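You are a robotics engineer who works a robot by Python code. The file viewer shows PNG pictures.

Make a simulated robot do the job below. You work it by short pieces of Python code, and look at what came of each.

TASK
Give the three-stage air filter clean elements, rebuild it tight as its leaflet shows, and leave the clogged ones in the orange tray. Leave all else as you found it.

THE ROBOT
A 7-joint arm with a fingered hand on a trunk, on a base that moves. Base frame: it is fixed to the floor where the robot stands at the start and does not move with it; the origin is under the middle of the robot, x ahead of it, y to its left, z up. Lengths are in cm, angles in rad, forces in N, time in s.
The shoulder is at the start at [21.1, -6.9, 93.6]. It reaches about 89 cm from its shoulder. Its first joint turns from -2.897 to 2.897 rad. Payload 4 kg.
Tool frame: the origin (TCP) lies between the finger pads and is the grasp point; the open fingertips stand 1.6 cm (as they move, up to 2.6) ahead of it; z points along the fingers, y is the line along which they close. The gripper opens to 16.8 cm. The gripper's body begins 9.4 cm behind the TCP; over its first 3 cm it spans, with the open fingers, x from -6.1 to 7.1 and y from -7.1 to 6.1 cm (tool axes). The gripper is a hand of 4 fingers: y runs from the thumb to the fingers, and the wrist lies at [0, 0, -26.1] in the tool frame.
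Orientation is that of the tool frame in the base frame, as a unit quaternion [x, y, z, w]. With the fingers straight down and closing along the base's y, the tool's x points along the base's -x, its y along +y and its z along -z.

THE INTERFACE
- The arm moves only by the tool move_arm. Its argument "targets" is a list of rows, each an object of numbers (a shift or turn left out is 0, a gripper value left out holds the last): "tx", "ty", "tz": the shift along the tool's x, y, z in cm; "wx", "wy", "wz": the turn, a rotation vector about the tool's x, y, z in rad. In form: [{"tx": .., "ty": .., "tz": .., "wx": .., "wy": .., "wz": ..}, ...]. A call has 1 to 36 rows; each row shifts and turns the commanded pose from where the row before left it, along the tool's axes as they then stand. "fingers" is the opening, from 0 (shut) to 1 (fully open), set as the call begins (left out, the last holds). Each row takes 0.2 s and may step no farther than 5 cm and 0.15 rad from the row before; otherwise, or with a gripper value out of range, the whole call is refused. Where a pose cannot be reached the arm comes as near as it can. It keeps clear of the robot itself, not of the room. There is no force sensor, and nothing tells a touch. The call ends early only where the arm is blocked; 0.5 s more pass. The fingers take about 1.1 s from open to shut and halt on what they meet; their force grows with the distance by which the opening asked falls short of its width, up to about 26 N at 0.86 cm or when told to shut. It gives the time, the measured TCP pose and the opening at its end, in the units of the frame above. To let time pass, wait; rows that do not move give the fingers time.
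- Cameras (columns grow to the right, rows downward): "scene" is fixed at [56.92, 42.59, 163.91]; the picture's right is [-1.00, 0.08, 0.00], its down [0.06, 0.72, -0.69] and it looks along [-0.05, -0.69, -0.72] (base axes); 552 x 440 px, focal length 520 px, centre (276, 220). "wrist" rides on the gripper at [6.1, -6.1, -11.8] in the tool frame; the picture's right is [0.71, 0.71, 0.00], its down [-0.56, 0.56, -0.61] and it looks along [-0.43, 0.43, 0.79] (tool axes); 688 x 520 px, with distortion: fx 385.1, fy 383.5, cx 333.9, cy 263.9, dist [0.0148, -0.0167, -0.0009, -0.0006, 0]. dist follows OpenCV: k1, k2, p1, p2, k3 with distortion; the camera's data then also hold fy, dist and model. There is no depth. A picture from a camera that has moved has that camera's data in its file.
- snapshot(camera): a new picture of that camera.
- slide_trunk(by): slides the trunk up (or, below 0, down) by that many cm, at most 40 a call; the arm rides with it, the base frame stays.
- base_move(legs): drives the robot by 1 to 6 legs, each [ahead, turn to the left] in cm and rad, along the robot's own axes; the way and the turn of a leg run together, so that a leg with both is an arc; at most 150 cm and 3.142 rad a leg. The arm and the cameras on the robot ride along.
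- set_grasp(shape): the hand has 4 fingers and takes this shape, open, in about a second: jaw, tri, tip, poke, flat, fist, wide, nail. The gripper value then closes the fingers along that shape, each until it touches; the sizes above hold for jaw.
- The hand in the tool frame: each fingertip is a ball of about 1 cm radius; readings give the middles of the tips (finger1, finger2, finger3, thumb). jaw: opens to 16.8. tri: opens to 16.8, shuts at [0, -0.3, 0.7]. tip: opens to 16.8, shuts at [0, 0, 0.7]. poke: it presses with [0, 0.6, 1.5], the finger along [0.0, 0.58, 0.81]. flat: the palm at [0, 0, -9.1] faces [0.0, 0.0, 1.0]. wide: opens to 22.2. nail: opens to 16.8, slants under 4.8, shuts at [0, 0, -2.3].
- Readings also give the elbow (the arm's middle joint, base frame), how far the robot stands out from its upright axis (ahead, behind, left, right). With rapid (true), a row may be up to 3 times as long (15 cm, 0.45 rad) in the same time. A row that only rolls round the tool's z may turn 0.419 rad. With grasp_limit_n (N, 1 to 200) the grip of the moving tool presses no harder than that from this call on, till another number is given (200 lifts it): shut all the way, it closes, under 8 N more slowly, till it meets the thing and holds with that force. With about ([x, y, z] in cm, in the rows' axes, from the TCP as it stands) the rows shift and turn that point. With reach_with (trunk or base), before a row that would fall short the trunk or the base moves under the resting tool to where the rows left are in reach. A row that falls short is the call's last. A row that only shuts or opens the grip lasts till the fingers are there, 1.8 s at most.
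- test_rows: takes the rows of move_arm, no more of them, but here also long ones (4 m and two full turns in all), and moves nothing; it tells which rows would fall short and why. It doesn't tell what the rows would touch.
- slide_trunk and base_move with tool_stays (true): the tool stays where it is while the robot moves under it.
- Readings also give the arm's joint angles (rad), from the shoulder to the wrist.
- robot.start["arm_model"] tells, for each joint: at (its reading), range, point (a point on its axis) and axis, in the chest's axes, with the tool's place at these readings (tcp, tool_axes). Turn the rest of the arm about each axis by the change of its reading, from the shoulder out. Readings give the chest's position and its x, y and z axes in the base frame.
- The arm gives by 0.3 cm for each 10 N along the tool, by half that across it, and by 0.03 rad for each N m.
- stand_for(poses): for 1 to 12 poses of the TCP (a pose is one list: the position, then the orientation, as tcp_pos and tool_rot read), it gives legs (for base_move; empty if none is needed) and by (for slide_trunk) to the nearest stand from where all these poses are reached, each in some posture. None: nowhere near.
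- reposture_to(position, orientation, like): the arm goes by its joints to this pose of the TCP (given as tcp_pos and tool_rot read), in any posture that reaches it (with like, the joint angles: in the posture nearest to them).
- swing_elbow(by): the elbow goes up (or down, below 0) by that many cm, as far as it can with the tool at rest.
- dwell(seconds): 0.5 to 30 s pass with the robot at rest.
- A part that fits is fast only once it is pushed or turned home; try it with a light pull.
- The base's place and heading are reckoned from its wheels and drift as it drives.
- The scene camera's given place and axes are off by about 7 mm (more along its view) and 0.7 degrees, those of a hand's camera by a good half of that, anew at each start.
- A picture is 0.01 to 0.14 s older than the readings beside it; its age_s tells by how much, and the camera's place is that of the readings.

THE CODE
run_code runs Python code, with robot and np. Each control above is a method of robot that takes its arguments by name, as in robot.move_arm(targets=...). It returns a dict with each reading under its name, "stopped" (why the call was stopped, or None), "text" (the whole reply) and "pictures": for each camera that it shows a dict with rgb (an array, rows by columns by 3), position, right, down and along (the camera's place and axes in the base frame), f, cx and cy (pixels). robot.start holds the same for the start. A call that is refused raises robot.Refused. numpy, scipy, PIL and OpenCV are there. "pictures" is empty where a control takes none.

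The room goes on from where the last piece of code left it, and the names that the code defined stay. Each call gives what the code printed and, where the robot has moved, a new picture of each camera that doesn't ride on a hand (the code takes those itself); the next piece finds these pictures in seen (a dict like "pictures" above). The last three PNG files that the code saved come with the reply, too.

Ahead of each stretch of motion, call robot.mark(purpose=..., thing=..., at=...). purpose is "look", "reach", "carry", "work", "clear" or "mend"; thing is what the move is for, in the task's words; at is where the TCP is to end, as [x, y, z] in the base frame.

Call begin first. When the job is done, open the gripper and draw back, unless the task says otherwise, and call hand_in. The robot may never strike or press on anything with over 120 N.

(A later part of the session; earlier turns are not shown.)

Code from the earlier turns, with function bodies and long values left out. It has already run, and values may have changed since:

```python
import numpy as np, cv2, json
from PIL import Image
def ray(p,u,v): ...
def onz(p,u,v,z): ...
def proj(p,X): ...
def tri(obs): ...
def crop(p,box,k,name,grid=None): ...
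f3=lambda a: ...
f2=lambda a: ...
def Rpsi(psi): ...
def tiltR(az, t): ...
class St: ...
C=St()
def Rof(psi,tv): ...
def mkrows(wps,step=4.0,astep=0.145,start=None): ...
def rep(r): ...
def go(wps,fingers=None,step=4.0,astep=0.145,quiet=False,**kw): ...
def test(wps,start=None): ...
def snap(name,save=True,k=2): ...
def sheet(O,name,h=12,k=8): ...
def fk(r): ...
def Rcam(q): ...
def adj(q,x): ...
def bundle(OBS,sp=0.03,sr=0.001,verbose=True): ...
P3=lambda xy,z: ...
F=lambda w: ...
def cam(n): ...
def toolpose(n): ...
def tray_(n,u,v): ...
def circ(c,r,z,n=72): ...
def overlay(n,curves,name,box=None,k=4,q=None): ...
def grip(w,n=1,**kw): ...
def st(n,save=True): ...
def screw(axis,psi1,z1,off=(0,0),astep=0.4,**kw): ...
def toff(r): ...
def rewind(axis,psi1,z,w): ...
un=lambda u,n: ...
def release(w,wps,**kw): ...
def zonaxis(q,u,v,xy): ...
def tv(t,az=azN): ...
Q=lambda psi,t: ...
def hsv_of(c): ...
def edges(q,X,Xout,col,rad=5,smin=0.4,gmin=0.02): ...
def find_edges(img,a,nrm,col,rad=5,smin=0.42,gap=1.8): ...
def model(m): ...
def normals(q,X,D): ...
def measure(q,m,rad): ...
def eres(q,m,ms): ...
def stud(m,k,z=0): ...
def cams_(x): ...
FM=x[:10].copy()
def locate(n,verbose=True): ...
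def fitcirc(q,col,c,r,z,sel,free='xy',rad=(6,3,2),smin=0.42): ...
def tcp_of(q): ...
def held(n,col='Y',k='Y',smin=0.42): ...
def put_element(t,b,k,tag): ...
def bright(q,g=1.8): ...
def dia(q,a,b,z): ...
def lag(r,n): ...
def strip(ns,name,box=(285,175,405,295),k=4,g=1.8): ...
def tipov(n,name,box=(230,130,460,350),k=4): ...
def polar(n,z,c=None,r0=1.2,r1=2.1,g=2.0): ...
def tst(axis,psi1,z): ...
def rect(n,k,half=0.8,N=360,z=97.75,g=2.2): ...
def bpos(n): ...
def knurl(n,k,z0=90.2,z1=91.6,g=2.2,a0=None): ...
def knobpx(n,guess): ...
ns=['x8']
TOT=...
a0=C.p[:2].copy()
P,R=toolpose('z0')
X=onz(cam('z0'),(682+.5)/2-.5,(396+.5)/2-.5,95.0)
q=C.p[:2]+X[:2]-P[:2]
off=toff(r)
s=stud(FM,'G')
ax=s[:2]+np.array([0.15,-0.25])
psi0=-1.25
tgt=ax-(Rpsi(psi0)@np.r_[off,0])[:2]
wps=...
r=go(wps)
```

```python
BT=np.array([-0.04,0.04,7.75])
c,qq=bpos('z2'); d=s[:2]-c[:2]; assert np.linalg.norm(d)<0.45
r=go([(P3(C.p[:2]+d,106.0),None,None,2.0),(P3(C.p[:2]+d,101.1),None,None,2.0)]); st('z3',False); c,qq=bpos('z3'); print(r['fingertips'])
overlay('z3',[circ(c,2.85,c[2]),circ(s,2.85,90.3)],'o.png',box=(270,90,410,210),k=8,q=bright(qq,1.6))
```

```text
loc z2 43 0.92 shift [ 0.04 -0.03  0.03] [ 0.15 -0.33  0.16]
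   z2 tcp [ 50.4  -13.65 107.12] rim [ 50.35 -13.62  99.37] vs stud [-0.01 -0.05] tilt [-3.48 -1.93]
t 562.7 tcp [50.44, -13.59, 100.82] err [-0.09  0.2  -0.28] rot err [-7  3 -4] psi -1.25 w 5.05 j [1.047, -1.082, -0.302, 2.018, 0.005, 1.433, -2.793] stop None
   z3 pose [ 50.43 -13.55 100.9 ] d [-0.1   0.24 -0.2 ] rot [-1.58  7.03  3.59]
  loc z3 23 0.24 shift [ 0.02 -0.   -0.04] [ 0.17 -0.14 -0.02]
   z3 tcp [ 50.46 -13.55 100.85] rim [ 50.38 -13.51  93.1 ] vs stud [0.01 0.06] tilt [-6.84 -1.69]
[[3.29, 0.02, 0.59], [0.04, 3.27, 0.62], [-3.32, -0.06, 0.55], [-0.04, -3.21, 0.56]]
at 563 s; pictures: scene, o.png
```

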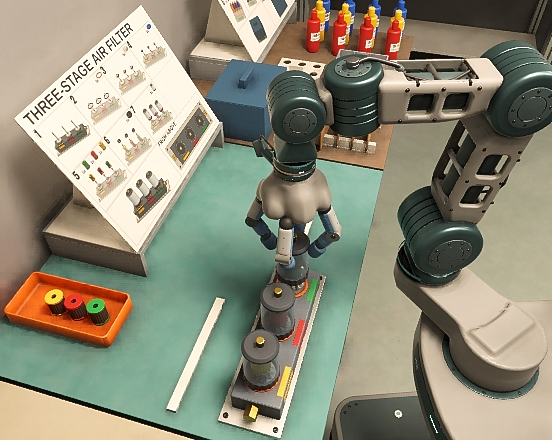

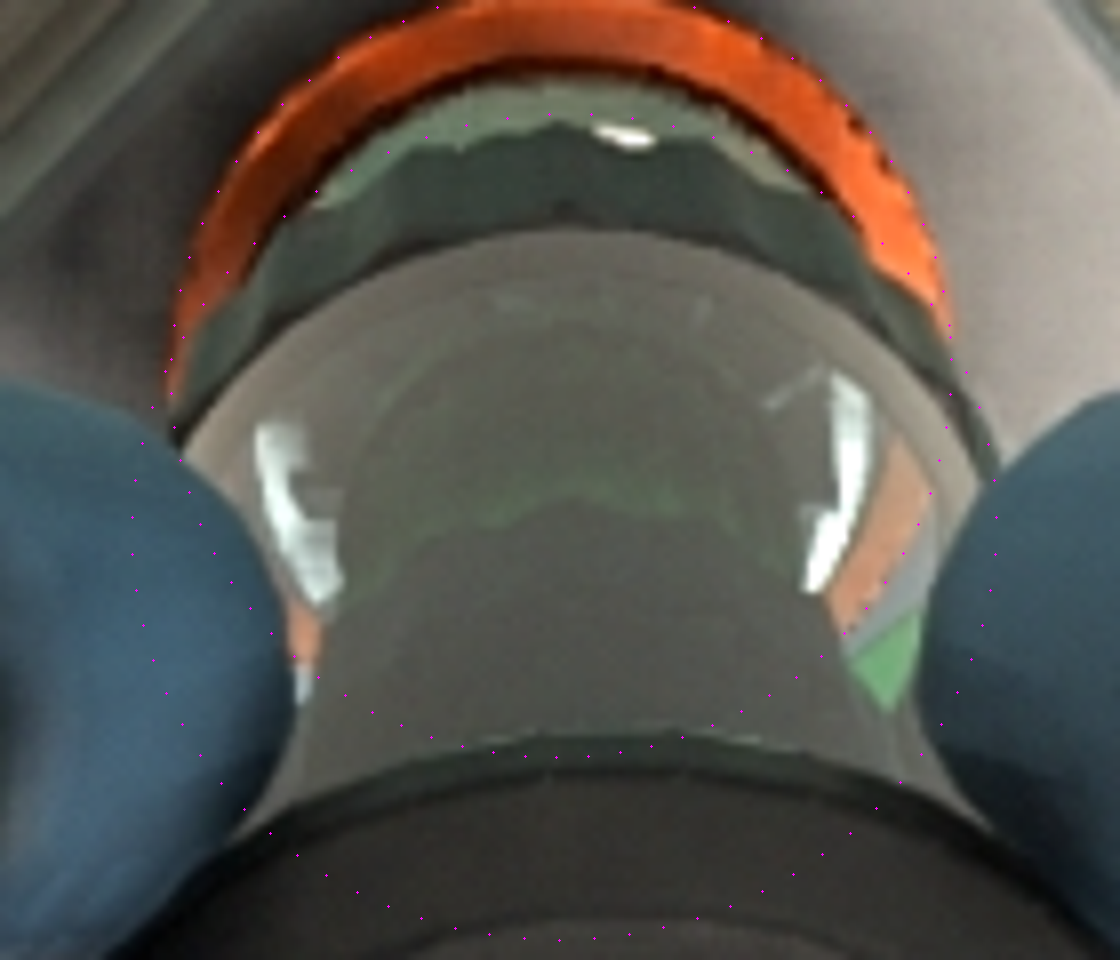

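```python
xy=C.p[:2]+np.array([0.02,-0.07])
r=go([(P3(xy,99.4),None,None,0.9),(P3(xy,98.4),None,None,0.52)]); st('z4',False); c,qq=bpos('z4'); print(r['fingertips'])
strip(['w4','z4'],'s.png',box=(230,80,460,380),k=3)
```

```text
t 564.0 tcp [50.34, -13.57, 98.26] err [-0.21  0.29 -0.14] rot err [-4  2 -3] psi -1.25 w 5.05 j [1.056, -1.091, -0.295, 2.101, 0.002, 1.34, -2.789] stop None
   z4 pose [ 50.3  -13.53  98.36] d [-0.25  0.33 -0.04] rot [-0.51  4.42  5.79]
  loc z4 30 0.73 shift [ 0.1  -0.02 -0.04] [ 0.33 -0.82  0.11]
   z4 tcp [ 50.42 -13.55  98.32] rim [ 50.37 -13.5   90.57] vs stud [0.   0.06] tilt [-3.76 -0.56]
[[3.29, 0.02, 0.59], [0.04, 3.27, 0.62], [-3.32, -0.06, 0.55], [-0.04, -3.21, 0.56]]
at 564 s; pictures: scene, s.png
```

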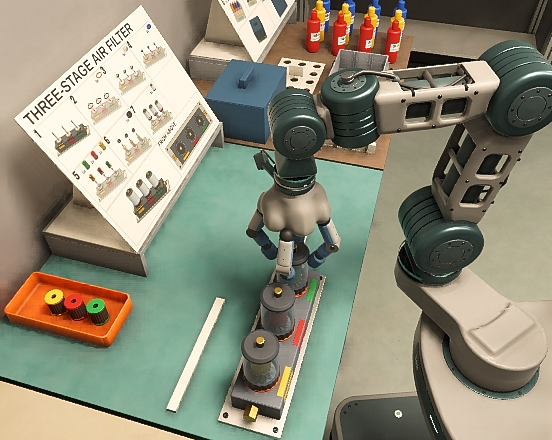

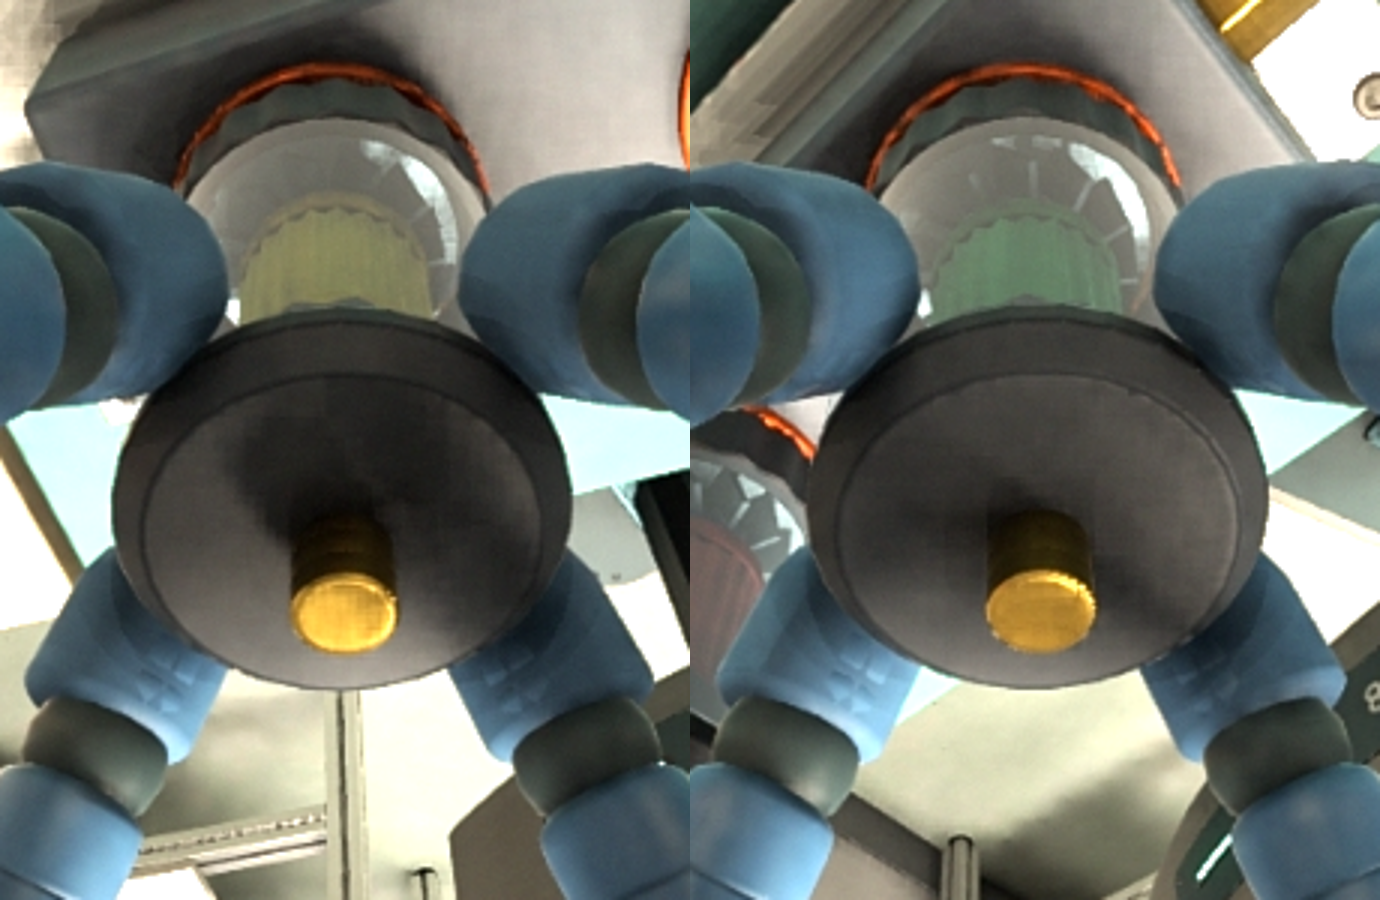

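```python
off=np.array([0.0,0.04]); ax=C.p[:2]+(Rpsi(C.psi)@np.r_[off,0])[:2]; print(ax)
robot.mark(purpose='work',thing='bowl of the carbon stage',at=[ax[0],ax[1],98.0])
TOT=0; p0=C.psi
screw(ax,C.psi+0.9,98.32,off,astep=0.15)
r=screw(ax,5.05,98.16,off,astep=0.3,rapid=True); TOT+=C.psi-p0
st('z5',False); print(TOT,lag(r,'z5'),r['fingertips']); c,qq=bpos('z5')
strip(['z4','z5'],'s.png',box=(230,80,460,380),k=3)
```

```text
[ 50.52 -13.84]
t 565.7 tcp [50.32, -13.6, 98.23] err [-0.21  0.28 -0.09] rot err [-2  0 -8] psi -0.35 w 5.05 j [1.007, -1.019, -0.326, 2.129, -0.007, 1.34, -1.908] stop None
t 569.8 tcp [50.4, -13.56, 98.03] err [-0.15  0.3  -0.13] rot err [ 1 -2  2] psi 5.05 w 5.02 j [0.199, 0.372, -0.501, 2.267, -0.007, 1.377, 2.92] stop None
   z5 pose [ 50.32 -13.47  98.19] d [-0.23  0.38  0.03] rot [ 2.19 -0.2  -2.23]
6.3 -0.002225815970607459 [[3.29, 0.02, 0.59], [0.04, 3.27, 0.62], [-3.32, -0.06, 0.55], [-0.04, -3.21, 0.56]]
  loc z5 30 0.35 shift [ 0.1  -0.1   0.04] [ 0.81 -0.1  -0.16]
   z5 tcp [ 50.43 -13.58  98.22] rim [ 50.41 -13.52  90.47] vs stud [0.04 0.05] tilt [0.71 1.53]
at 570 s; pictures: scene, s.png
```

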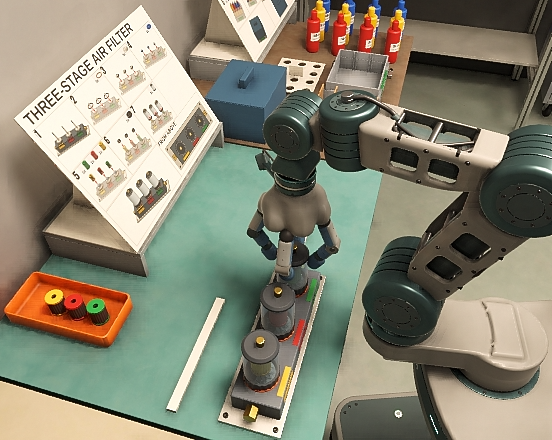

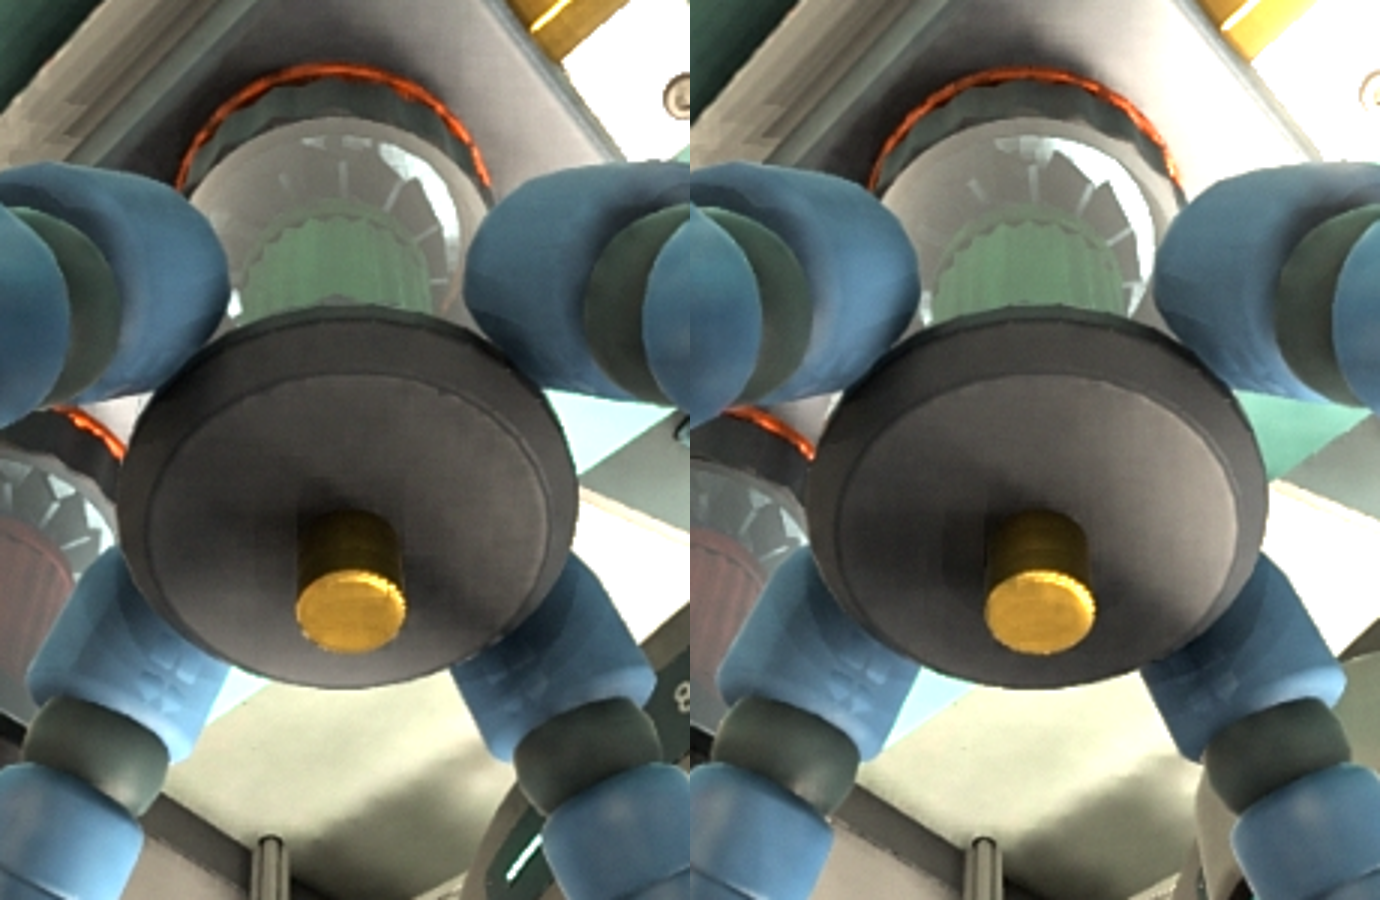

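```python
ax=np.array([50.52,-13.84])
rewind(ax,-1.25,98.45,6.3); r=grip(0); off=toff(r); p0=C.psi; st('z6',False); bpos('z6')
assert np.linalg.norm(off)<0.35
r=screw(ax,4.95,98.25,off*0.7,astep=0.3,rapid=True); TOT+=C.psi-p0
st('z7',False); print(TOT,lag(r,'z7'),r['fingertips']); c,qq=bpos('z7')
strip(['z6','z7'],'s.png',box=(230,80,460,380),k=3)
```

```text
t 574.5 tcp [50.44, -13.52, 98.11] err [-0.08  0.32 -0.34] rot err [-3  0 -3] psi -1.25 w 6.58 j [1.058, -1.094, -0.293, 2.103, -0.002, 1.337, -2.786] stop None
t 575.9 tcp [50.3, -13.54, 98.09] err [-0.22  0.3  -0.36] rot err [-7  3  0] psi -1.25 w 5.11 j [1.058, -1.091, -0.293, 2.103, -0.003, 1.337, -2.782] stop None
  tips [[3.33, -0.04, 0.57], [-0.08, 3.42, 0.57], [-3.29, -0.04, 0.58], [0.02, -3.14, 0.53]]
   z6 pose [ 50.41 -13.58  98.14] d [-0.11  0.26 -0.31] rot [0.7  4.41 1.37]
  loc z6 30 0.41 shift [0.02 0.   0.07] [-0.26 -0.25 -0.04]
   z6 tcp [ 50.43 -13.57  98.22] rim [ 50.38 -13.52  90.47] vs stud [0.01 0.05] tilt [-4.34  1.03]
t 580.6 tcp [50.39, -13.53, 97.84] err [-0.23  0.32 -0.41] rot err [-4 -1  3] psi 4.95 w 5.12 j [0.182, 0.391, -0.49, 2.262, 0.009, 1.377, 2.801] stop None
   z7 pose [ 50.35 -13.64  98.03] d [-0.27  0.21 -0.22] rot [ 1.48  7.12 -2.68]
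12.5 -0.0030298573580458694 [[3.33, -0.04, 0.57], [-0.08, 3.42, 0.57], [-3.29, -0.04, 0.58], [0.02, -3.14, 0.53]]
  loc z7 31 0.42 shift [0.1  0.05 0.04] [-0.05 -0.57  0.1 ]
   z7 tcp [ 50.45 -13.59  98.08] rim [ 50.37 -13.53  90.33] vs stud [0.   0.04] tilt [-6.81  1.74]
at 581 s; pictures: scene, s.png
```

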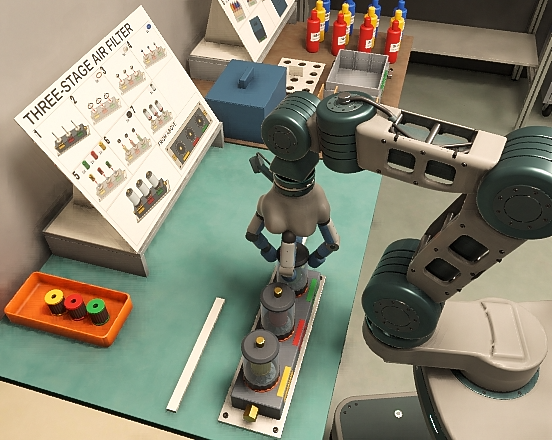

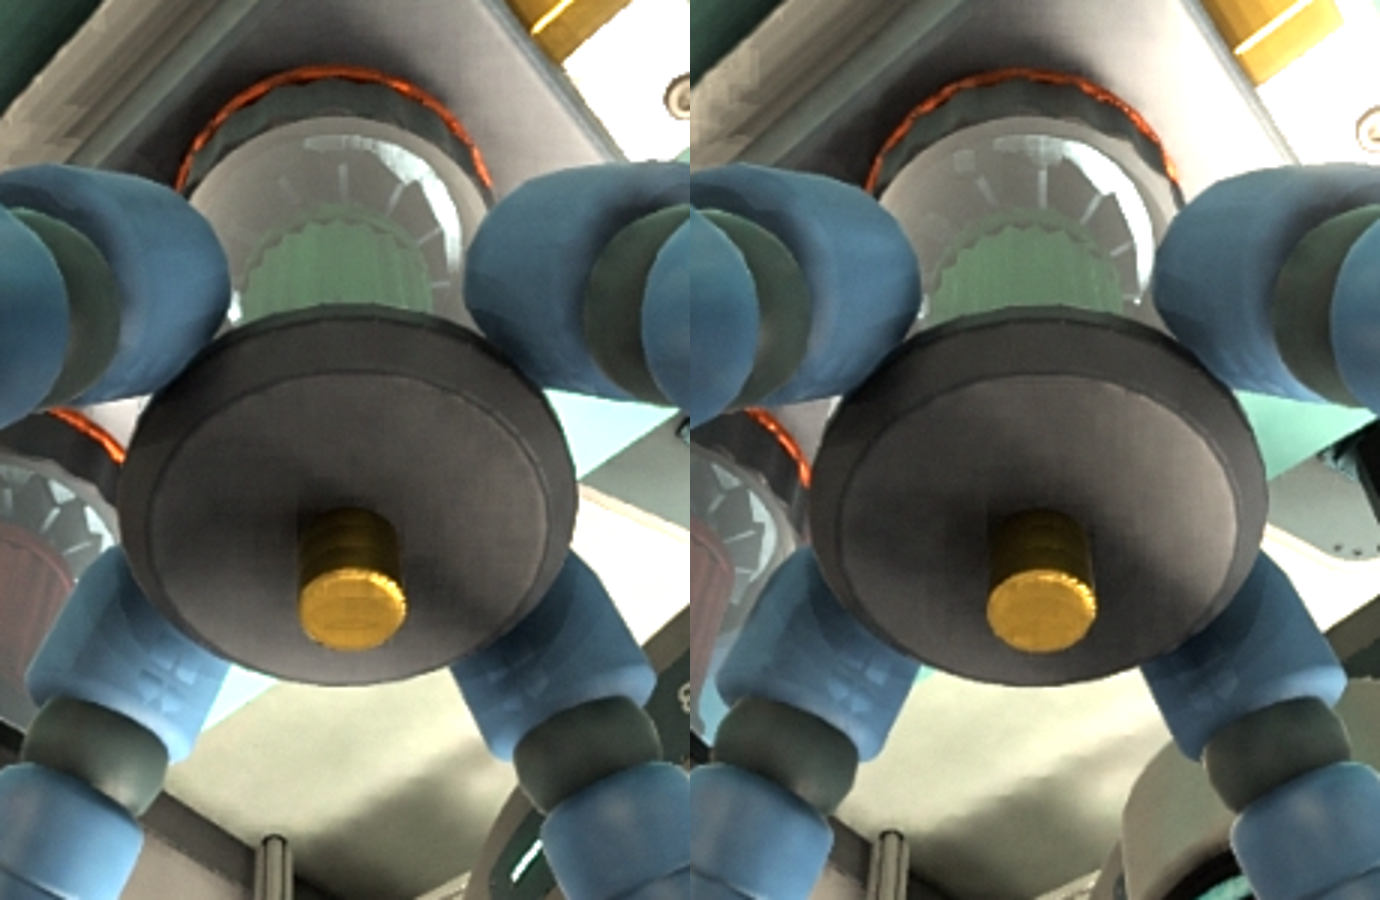

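```python
rewind(ax,3.2,98.45,6.3); r=grip(0); off=toff(r); snap('z8',False); print(lag(r,'z8'))
ns=['z8']
for i,d in enumerate([0.85,0.25,0.2]):
    r=screw(ax,C.psi+d,C.p[2]-0.03*d,off*0.7,astep=0.15); TOT+=d; n='z9%d'%i; snap(n,False); ns.append(n)
    l=lag(r,n); print(round(TOT,2),round(l,4),r['fingertips'])
    if l>0.043 or np.linalg.norm(toff(r)-off)>0.3: break
strip(ns,'s.png',box=(280,90,410,150),k=4,g=2.2)
```

```text
t 583.1 tcp [50.35, -13.68, 98.13] err [-0.17  0.16 -0.32] rot err [-2 -4  0] psi 3.20 w 6.37 j [0.478, -0.157, -0.52, 2.278, 0.017, 1.388, 1.292] stop None
t 584.2 tcp [50.35, -13.71, 98.09] err [-0.17  0.13 -0.36] rot err [-4 -2  6] psi 3.20 w 5.34 j [0.476, -0.154, -0.52, 2.278, 0.016, 1.386, 1.295] stop None
  tips [[3.29, 0.01, 0.56], [0.01, 3.08, 0.66], [-3.39, 0.0, 0.64], [0.0, -3.65, 0.48]]
-0.004232676193296153
t 585.9 tcp [50.27, -13.68, 98.0] err [-0.11  0.31 -0.42] rot err [ -1  -2 -33] psi 4.05 w 5.35 j [0.346, 0.11, -0.531, 2.283, -0.005, 1.389, 1.998] stop None
13.35 0.0332 [[3.19, -0.04, 0.61], [0.01, 3.08, 0.66], [-3.39, 0.0, 0.64], [0.0, -3.65, 0.48]]
t 586.7 tcp [50.24, -13.63, 98.02] err [-0.11  0.32 -0.4 ] rot err [ -4  -2 -34] psi 4.30 w 5.32 j [0.298, 0.188, -0.524, 2.278, 0.009, 1.391, 2.197] stop None
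13.6 0.0355 [[3.19, -0.04, 0.61], [0.01, 3.08, 0.66], [-3.39, 0.0, 0.64], [0.05, -3.44, 0.57]]
t 587.4 tcp [50.24, -13.64, 98.09] err [-0.09  0.28 -0.32] rot err [ -5  -3 -53] psi 4.50 w 5.32 j [0.279, 0.222, -0.52, 2.279, 0.009, 1.389, 2.368] stop None
13.8 0.0522 [[3.19, -0.04, 0.61], [0.01, 3.08, 0.66], [-3.39, 0.0, 0.64], [0.05, -3.44, 0.57]]
at 587 s; pictures: scene, s.png
```

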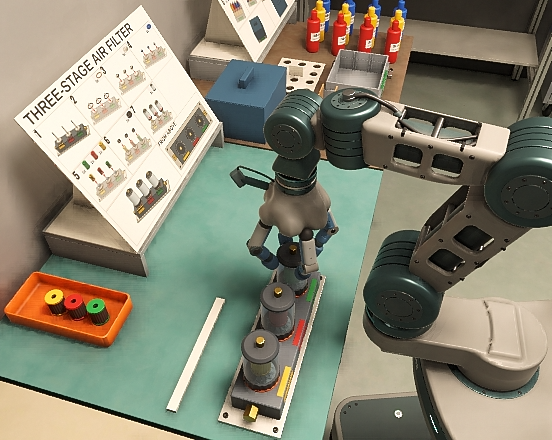

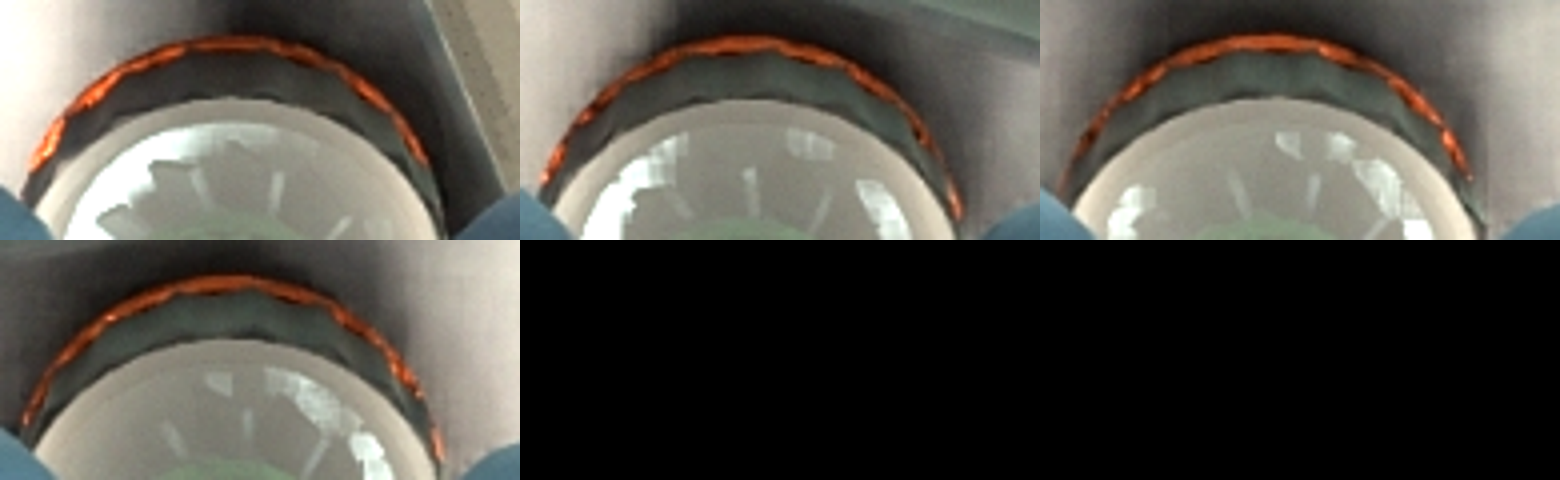

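```python
a0=C.p[:2].copy(); end=P3(a0+np.array([-1.0,-3.0]),117)
print(test([(P3(a0,104.0),C.psi),(end,4.3)]))
robot.mark(purpose='clear',thing='bowl of the carbon stage',at=list(end))
release(6.4,[(P3(a0,104.0),C.psi)],n=2)
go([(end,4.3)],fingers=1.0); st('fin')
sc=robot.snapshot(camera='scene')['pictures']['scene']; crop(sc,(0,180,380,440),4,'sc.png')
```

```text
every row is in reach
fingertips at the last pose, as now bent (base frame): [[50.5, -19.6, 116.2], [46.4, -17.9, 116.2], [47.8, -13.5, 116.2], [52.4, -15.2, 116.3]]
t 589.4 tcp [50.03, -13.55, 103.92] err [-0.3   0.37 -0.08] rot err [-5 -6  0] psi 4.50 w 6.41 j [0.18, 0.412, -0.496, 2.068, -0.01, 1.576, 2.349] stop None
t 590.6 tcp [49.29, -16.52, 116.55] err [-0.04  0.4  -0.45] rot err [-2 -6 -3] psi 4.30 w 16.75 j [0.271, 0.398, -0.323, 1.47, 0.009, 2.0, 2.051] stop None
   fin pose [ 49.22 -16.55 116.63] d [-0.12  0.36 -0.37] rot [7.55 3.57 3.41]
at 591 s; pictures: scene, fin.png, sc.png
```

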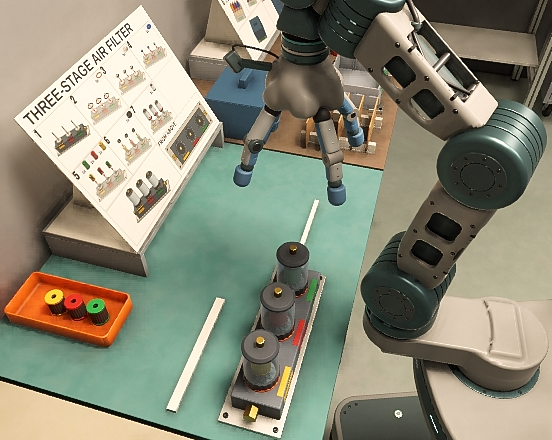

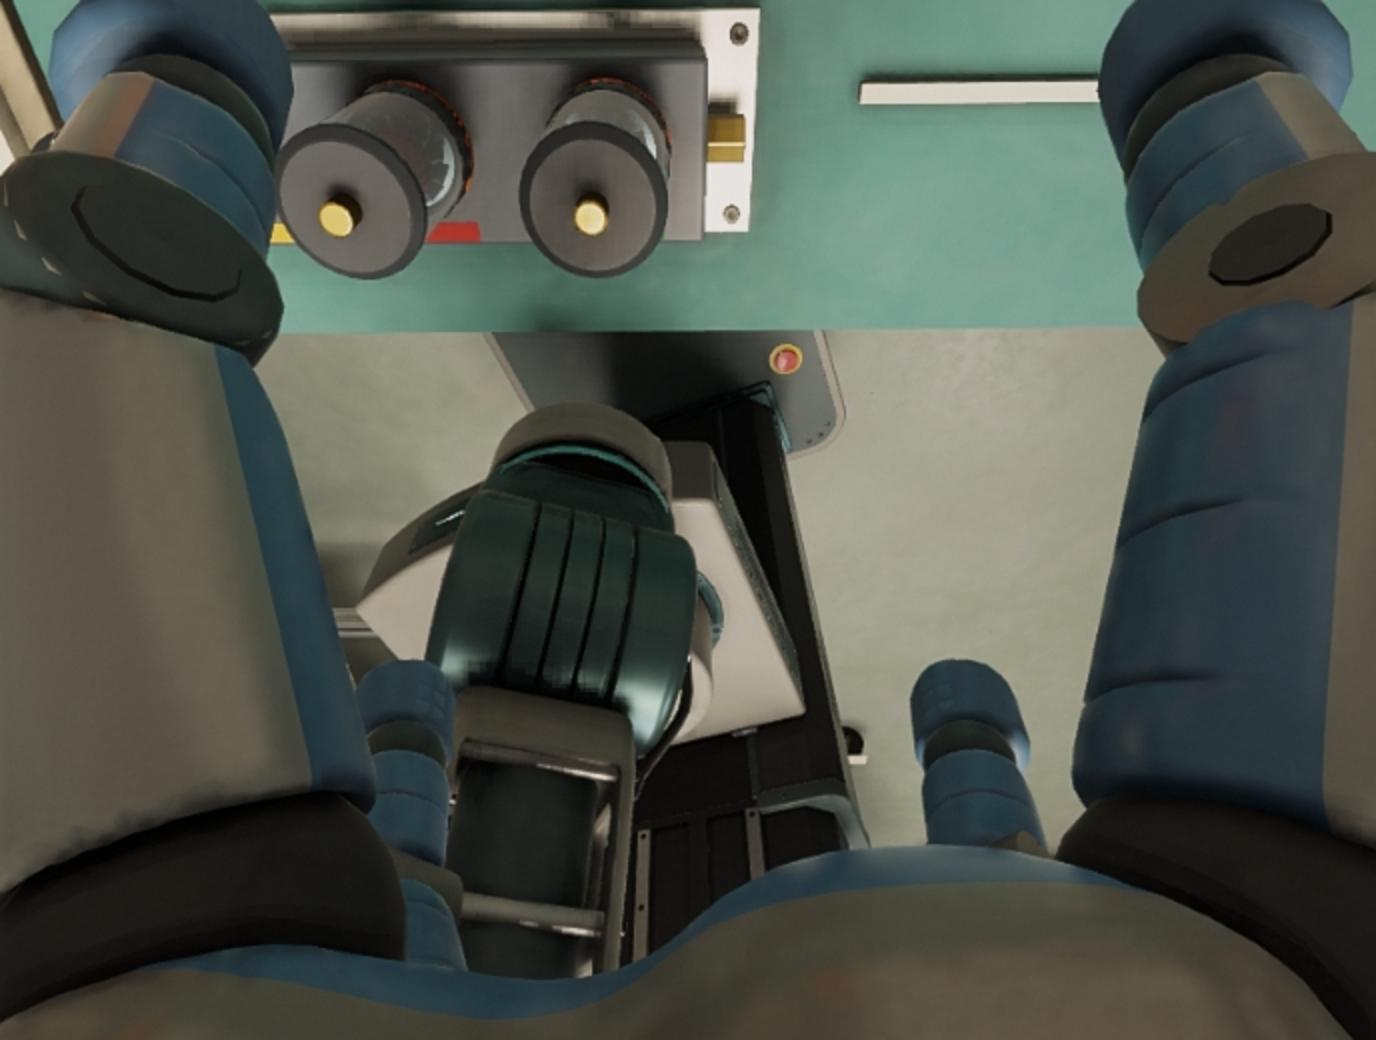

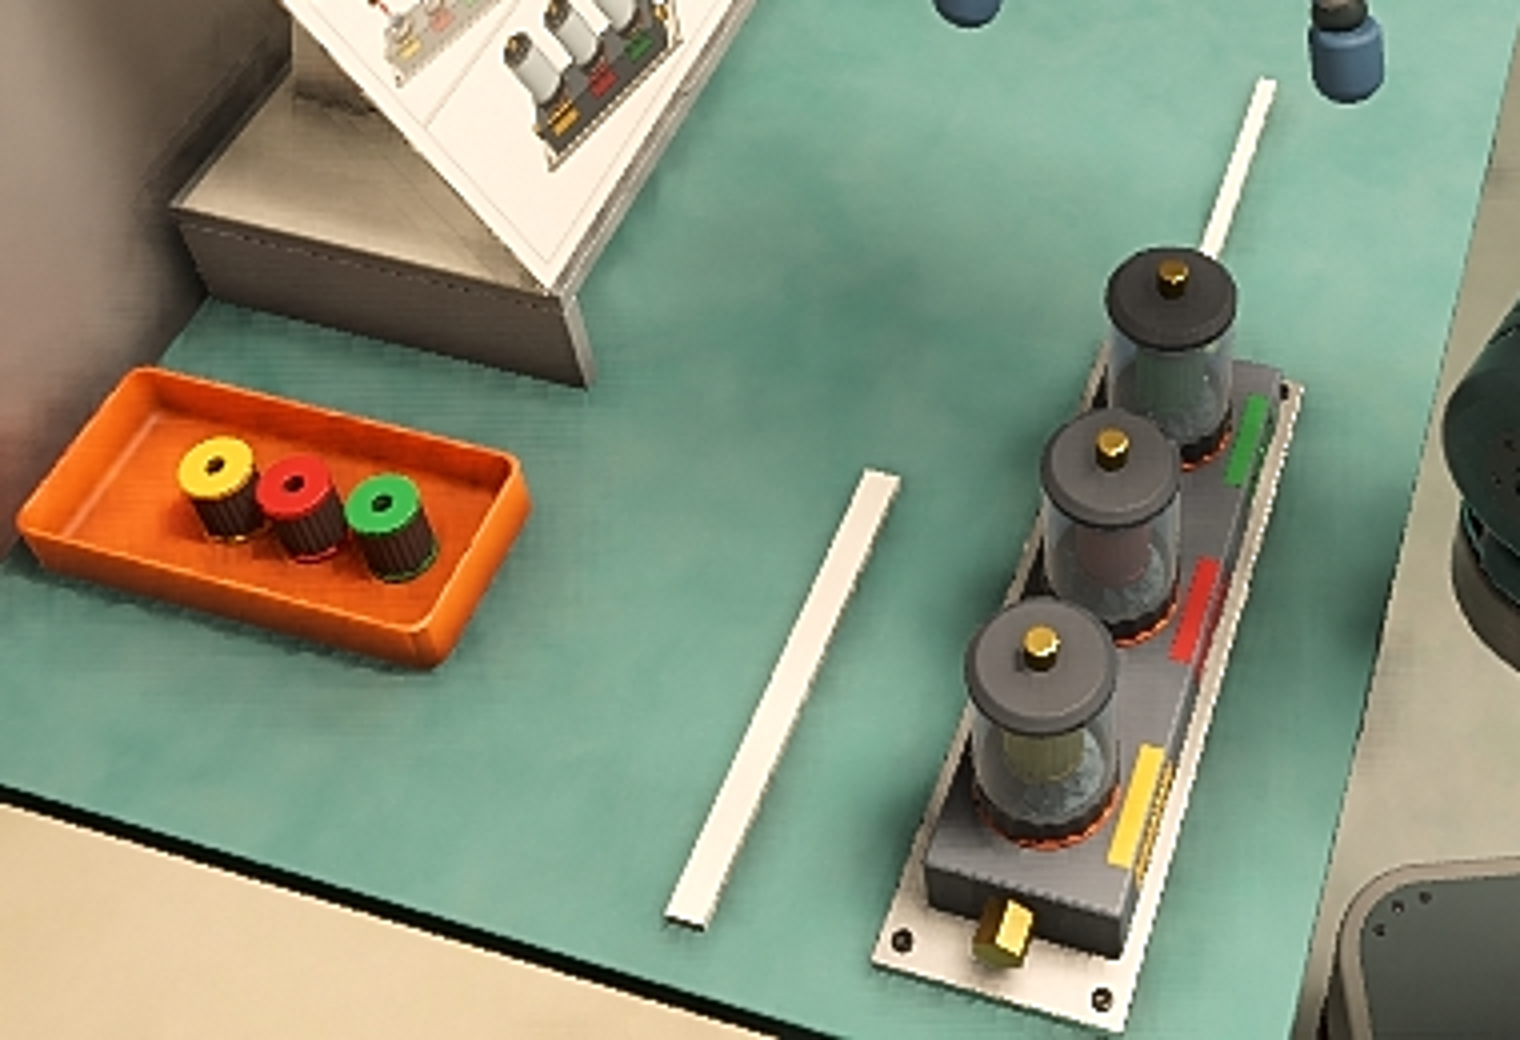

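```python
s0=robot.start['pictures']['scene']['rgb']; s1=sc['rgb']
Image.fromarray(np.hstack([s0,s1])).resize((552*3,660),Image.BICUBIC).save('cmp.png')
box=(220,225,335,440); im=Image.new('RGB',(115*5*2,215*5))
for i,a in enumerate((s0,s1)): im.paste(Image.fromarray(a).crop(box).resize((575,1075),Image.BICUBIC),(575*i,0))
im.save('cmp2.png')
```

```text
at 591 s; pictures: cmp.png, cmp2.png
```

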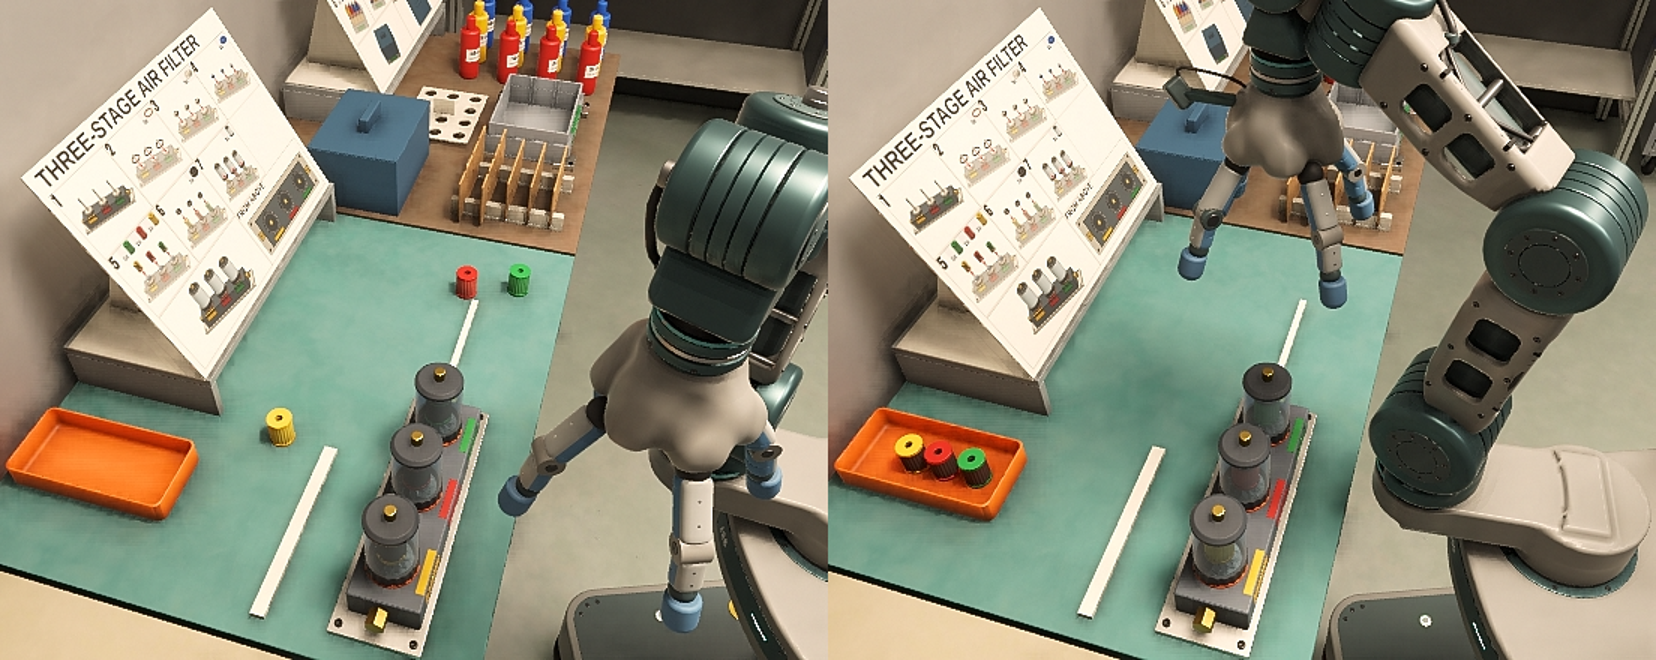

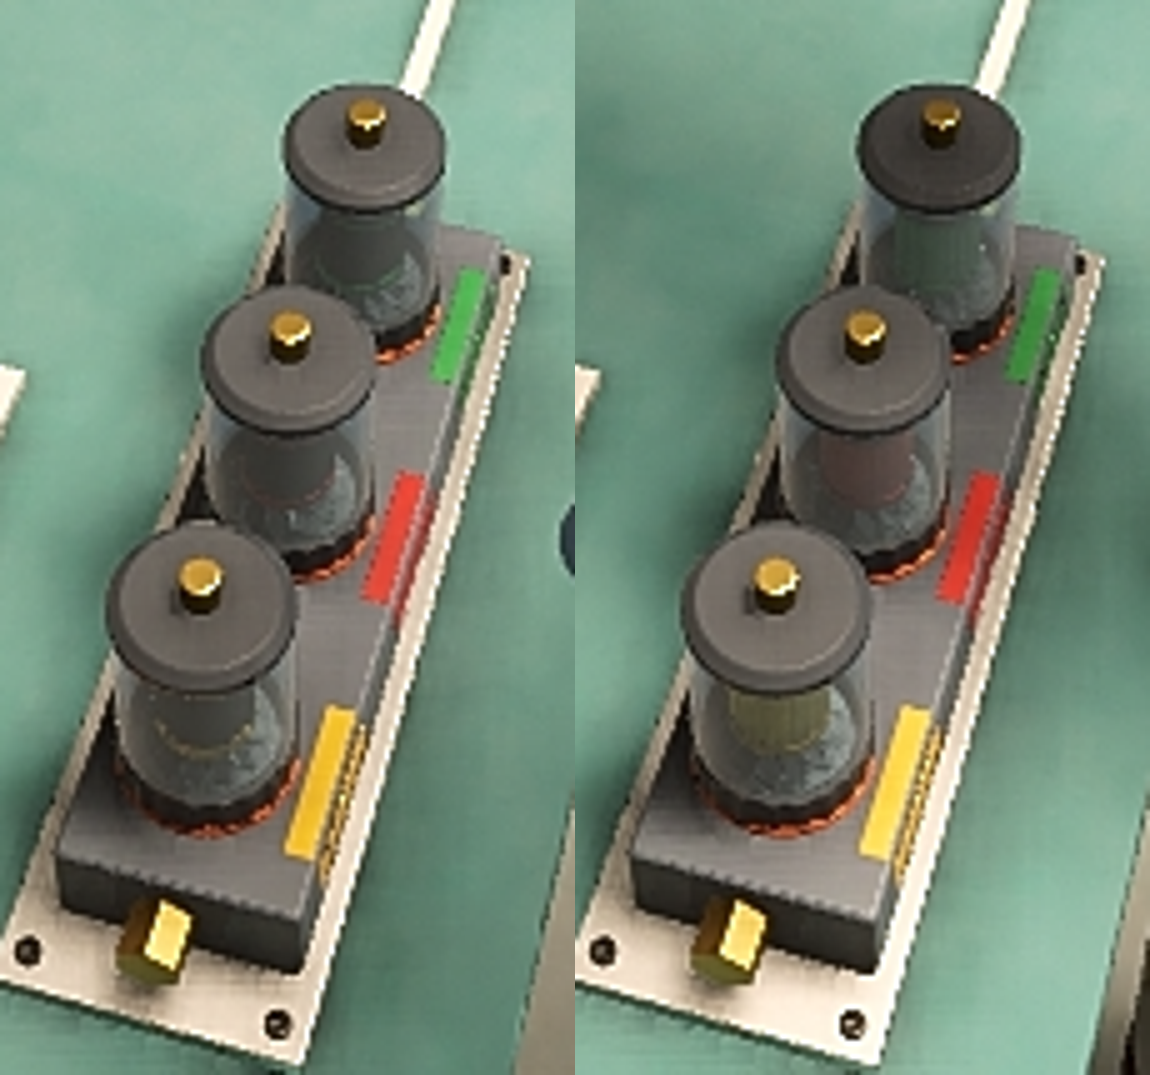

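Request:
hand_in()

```text
Handed in.
```

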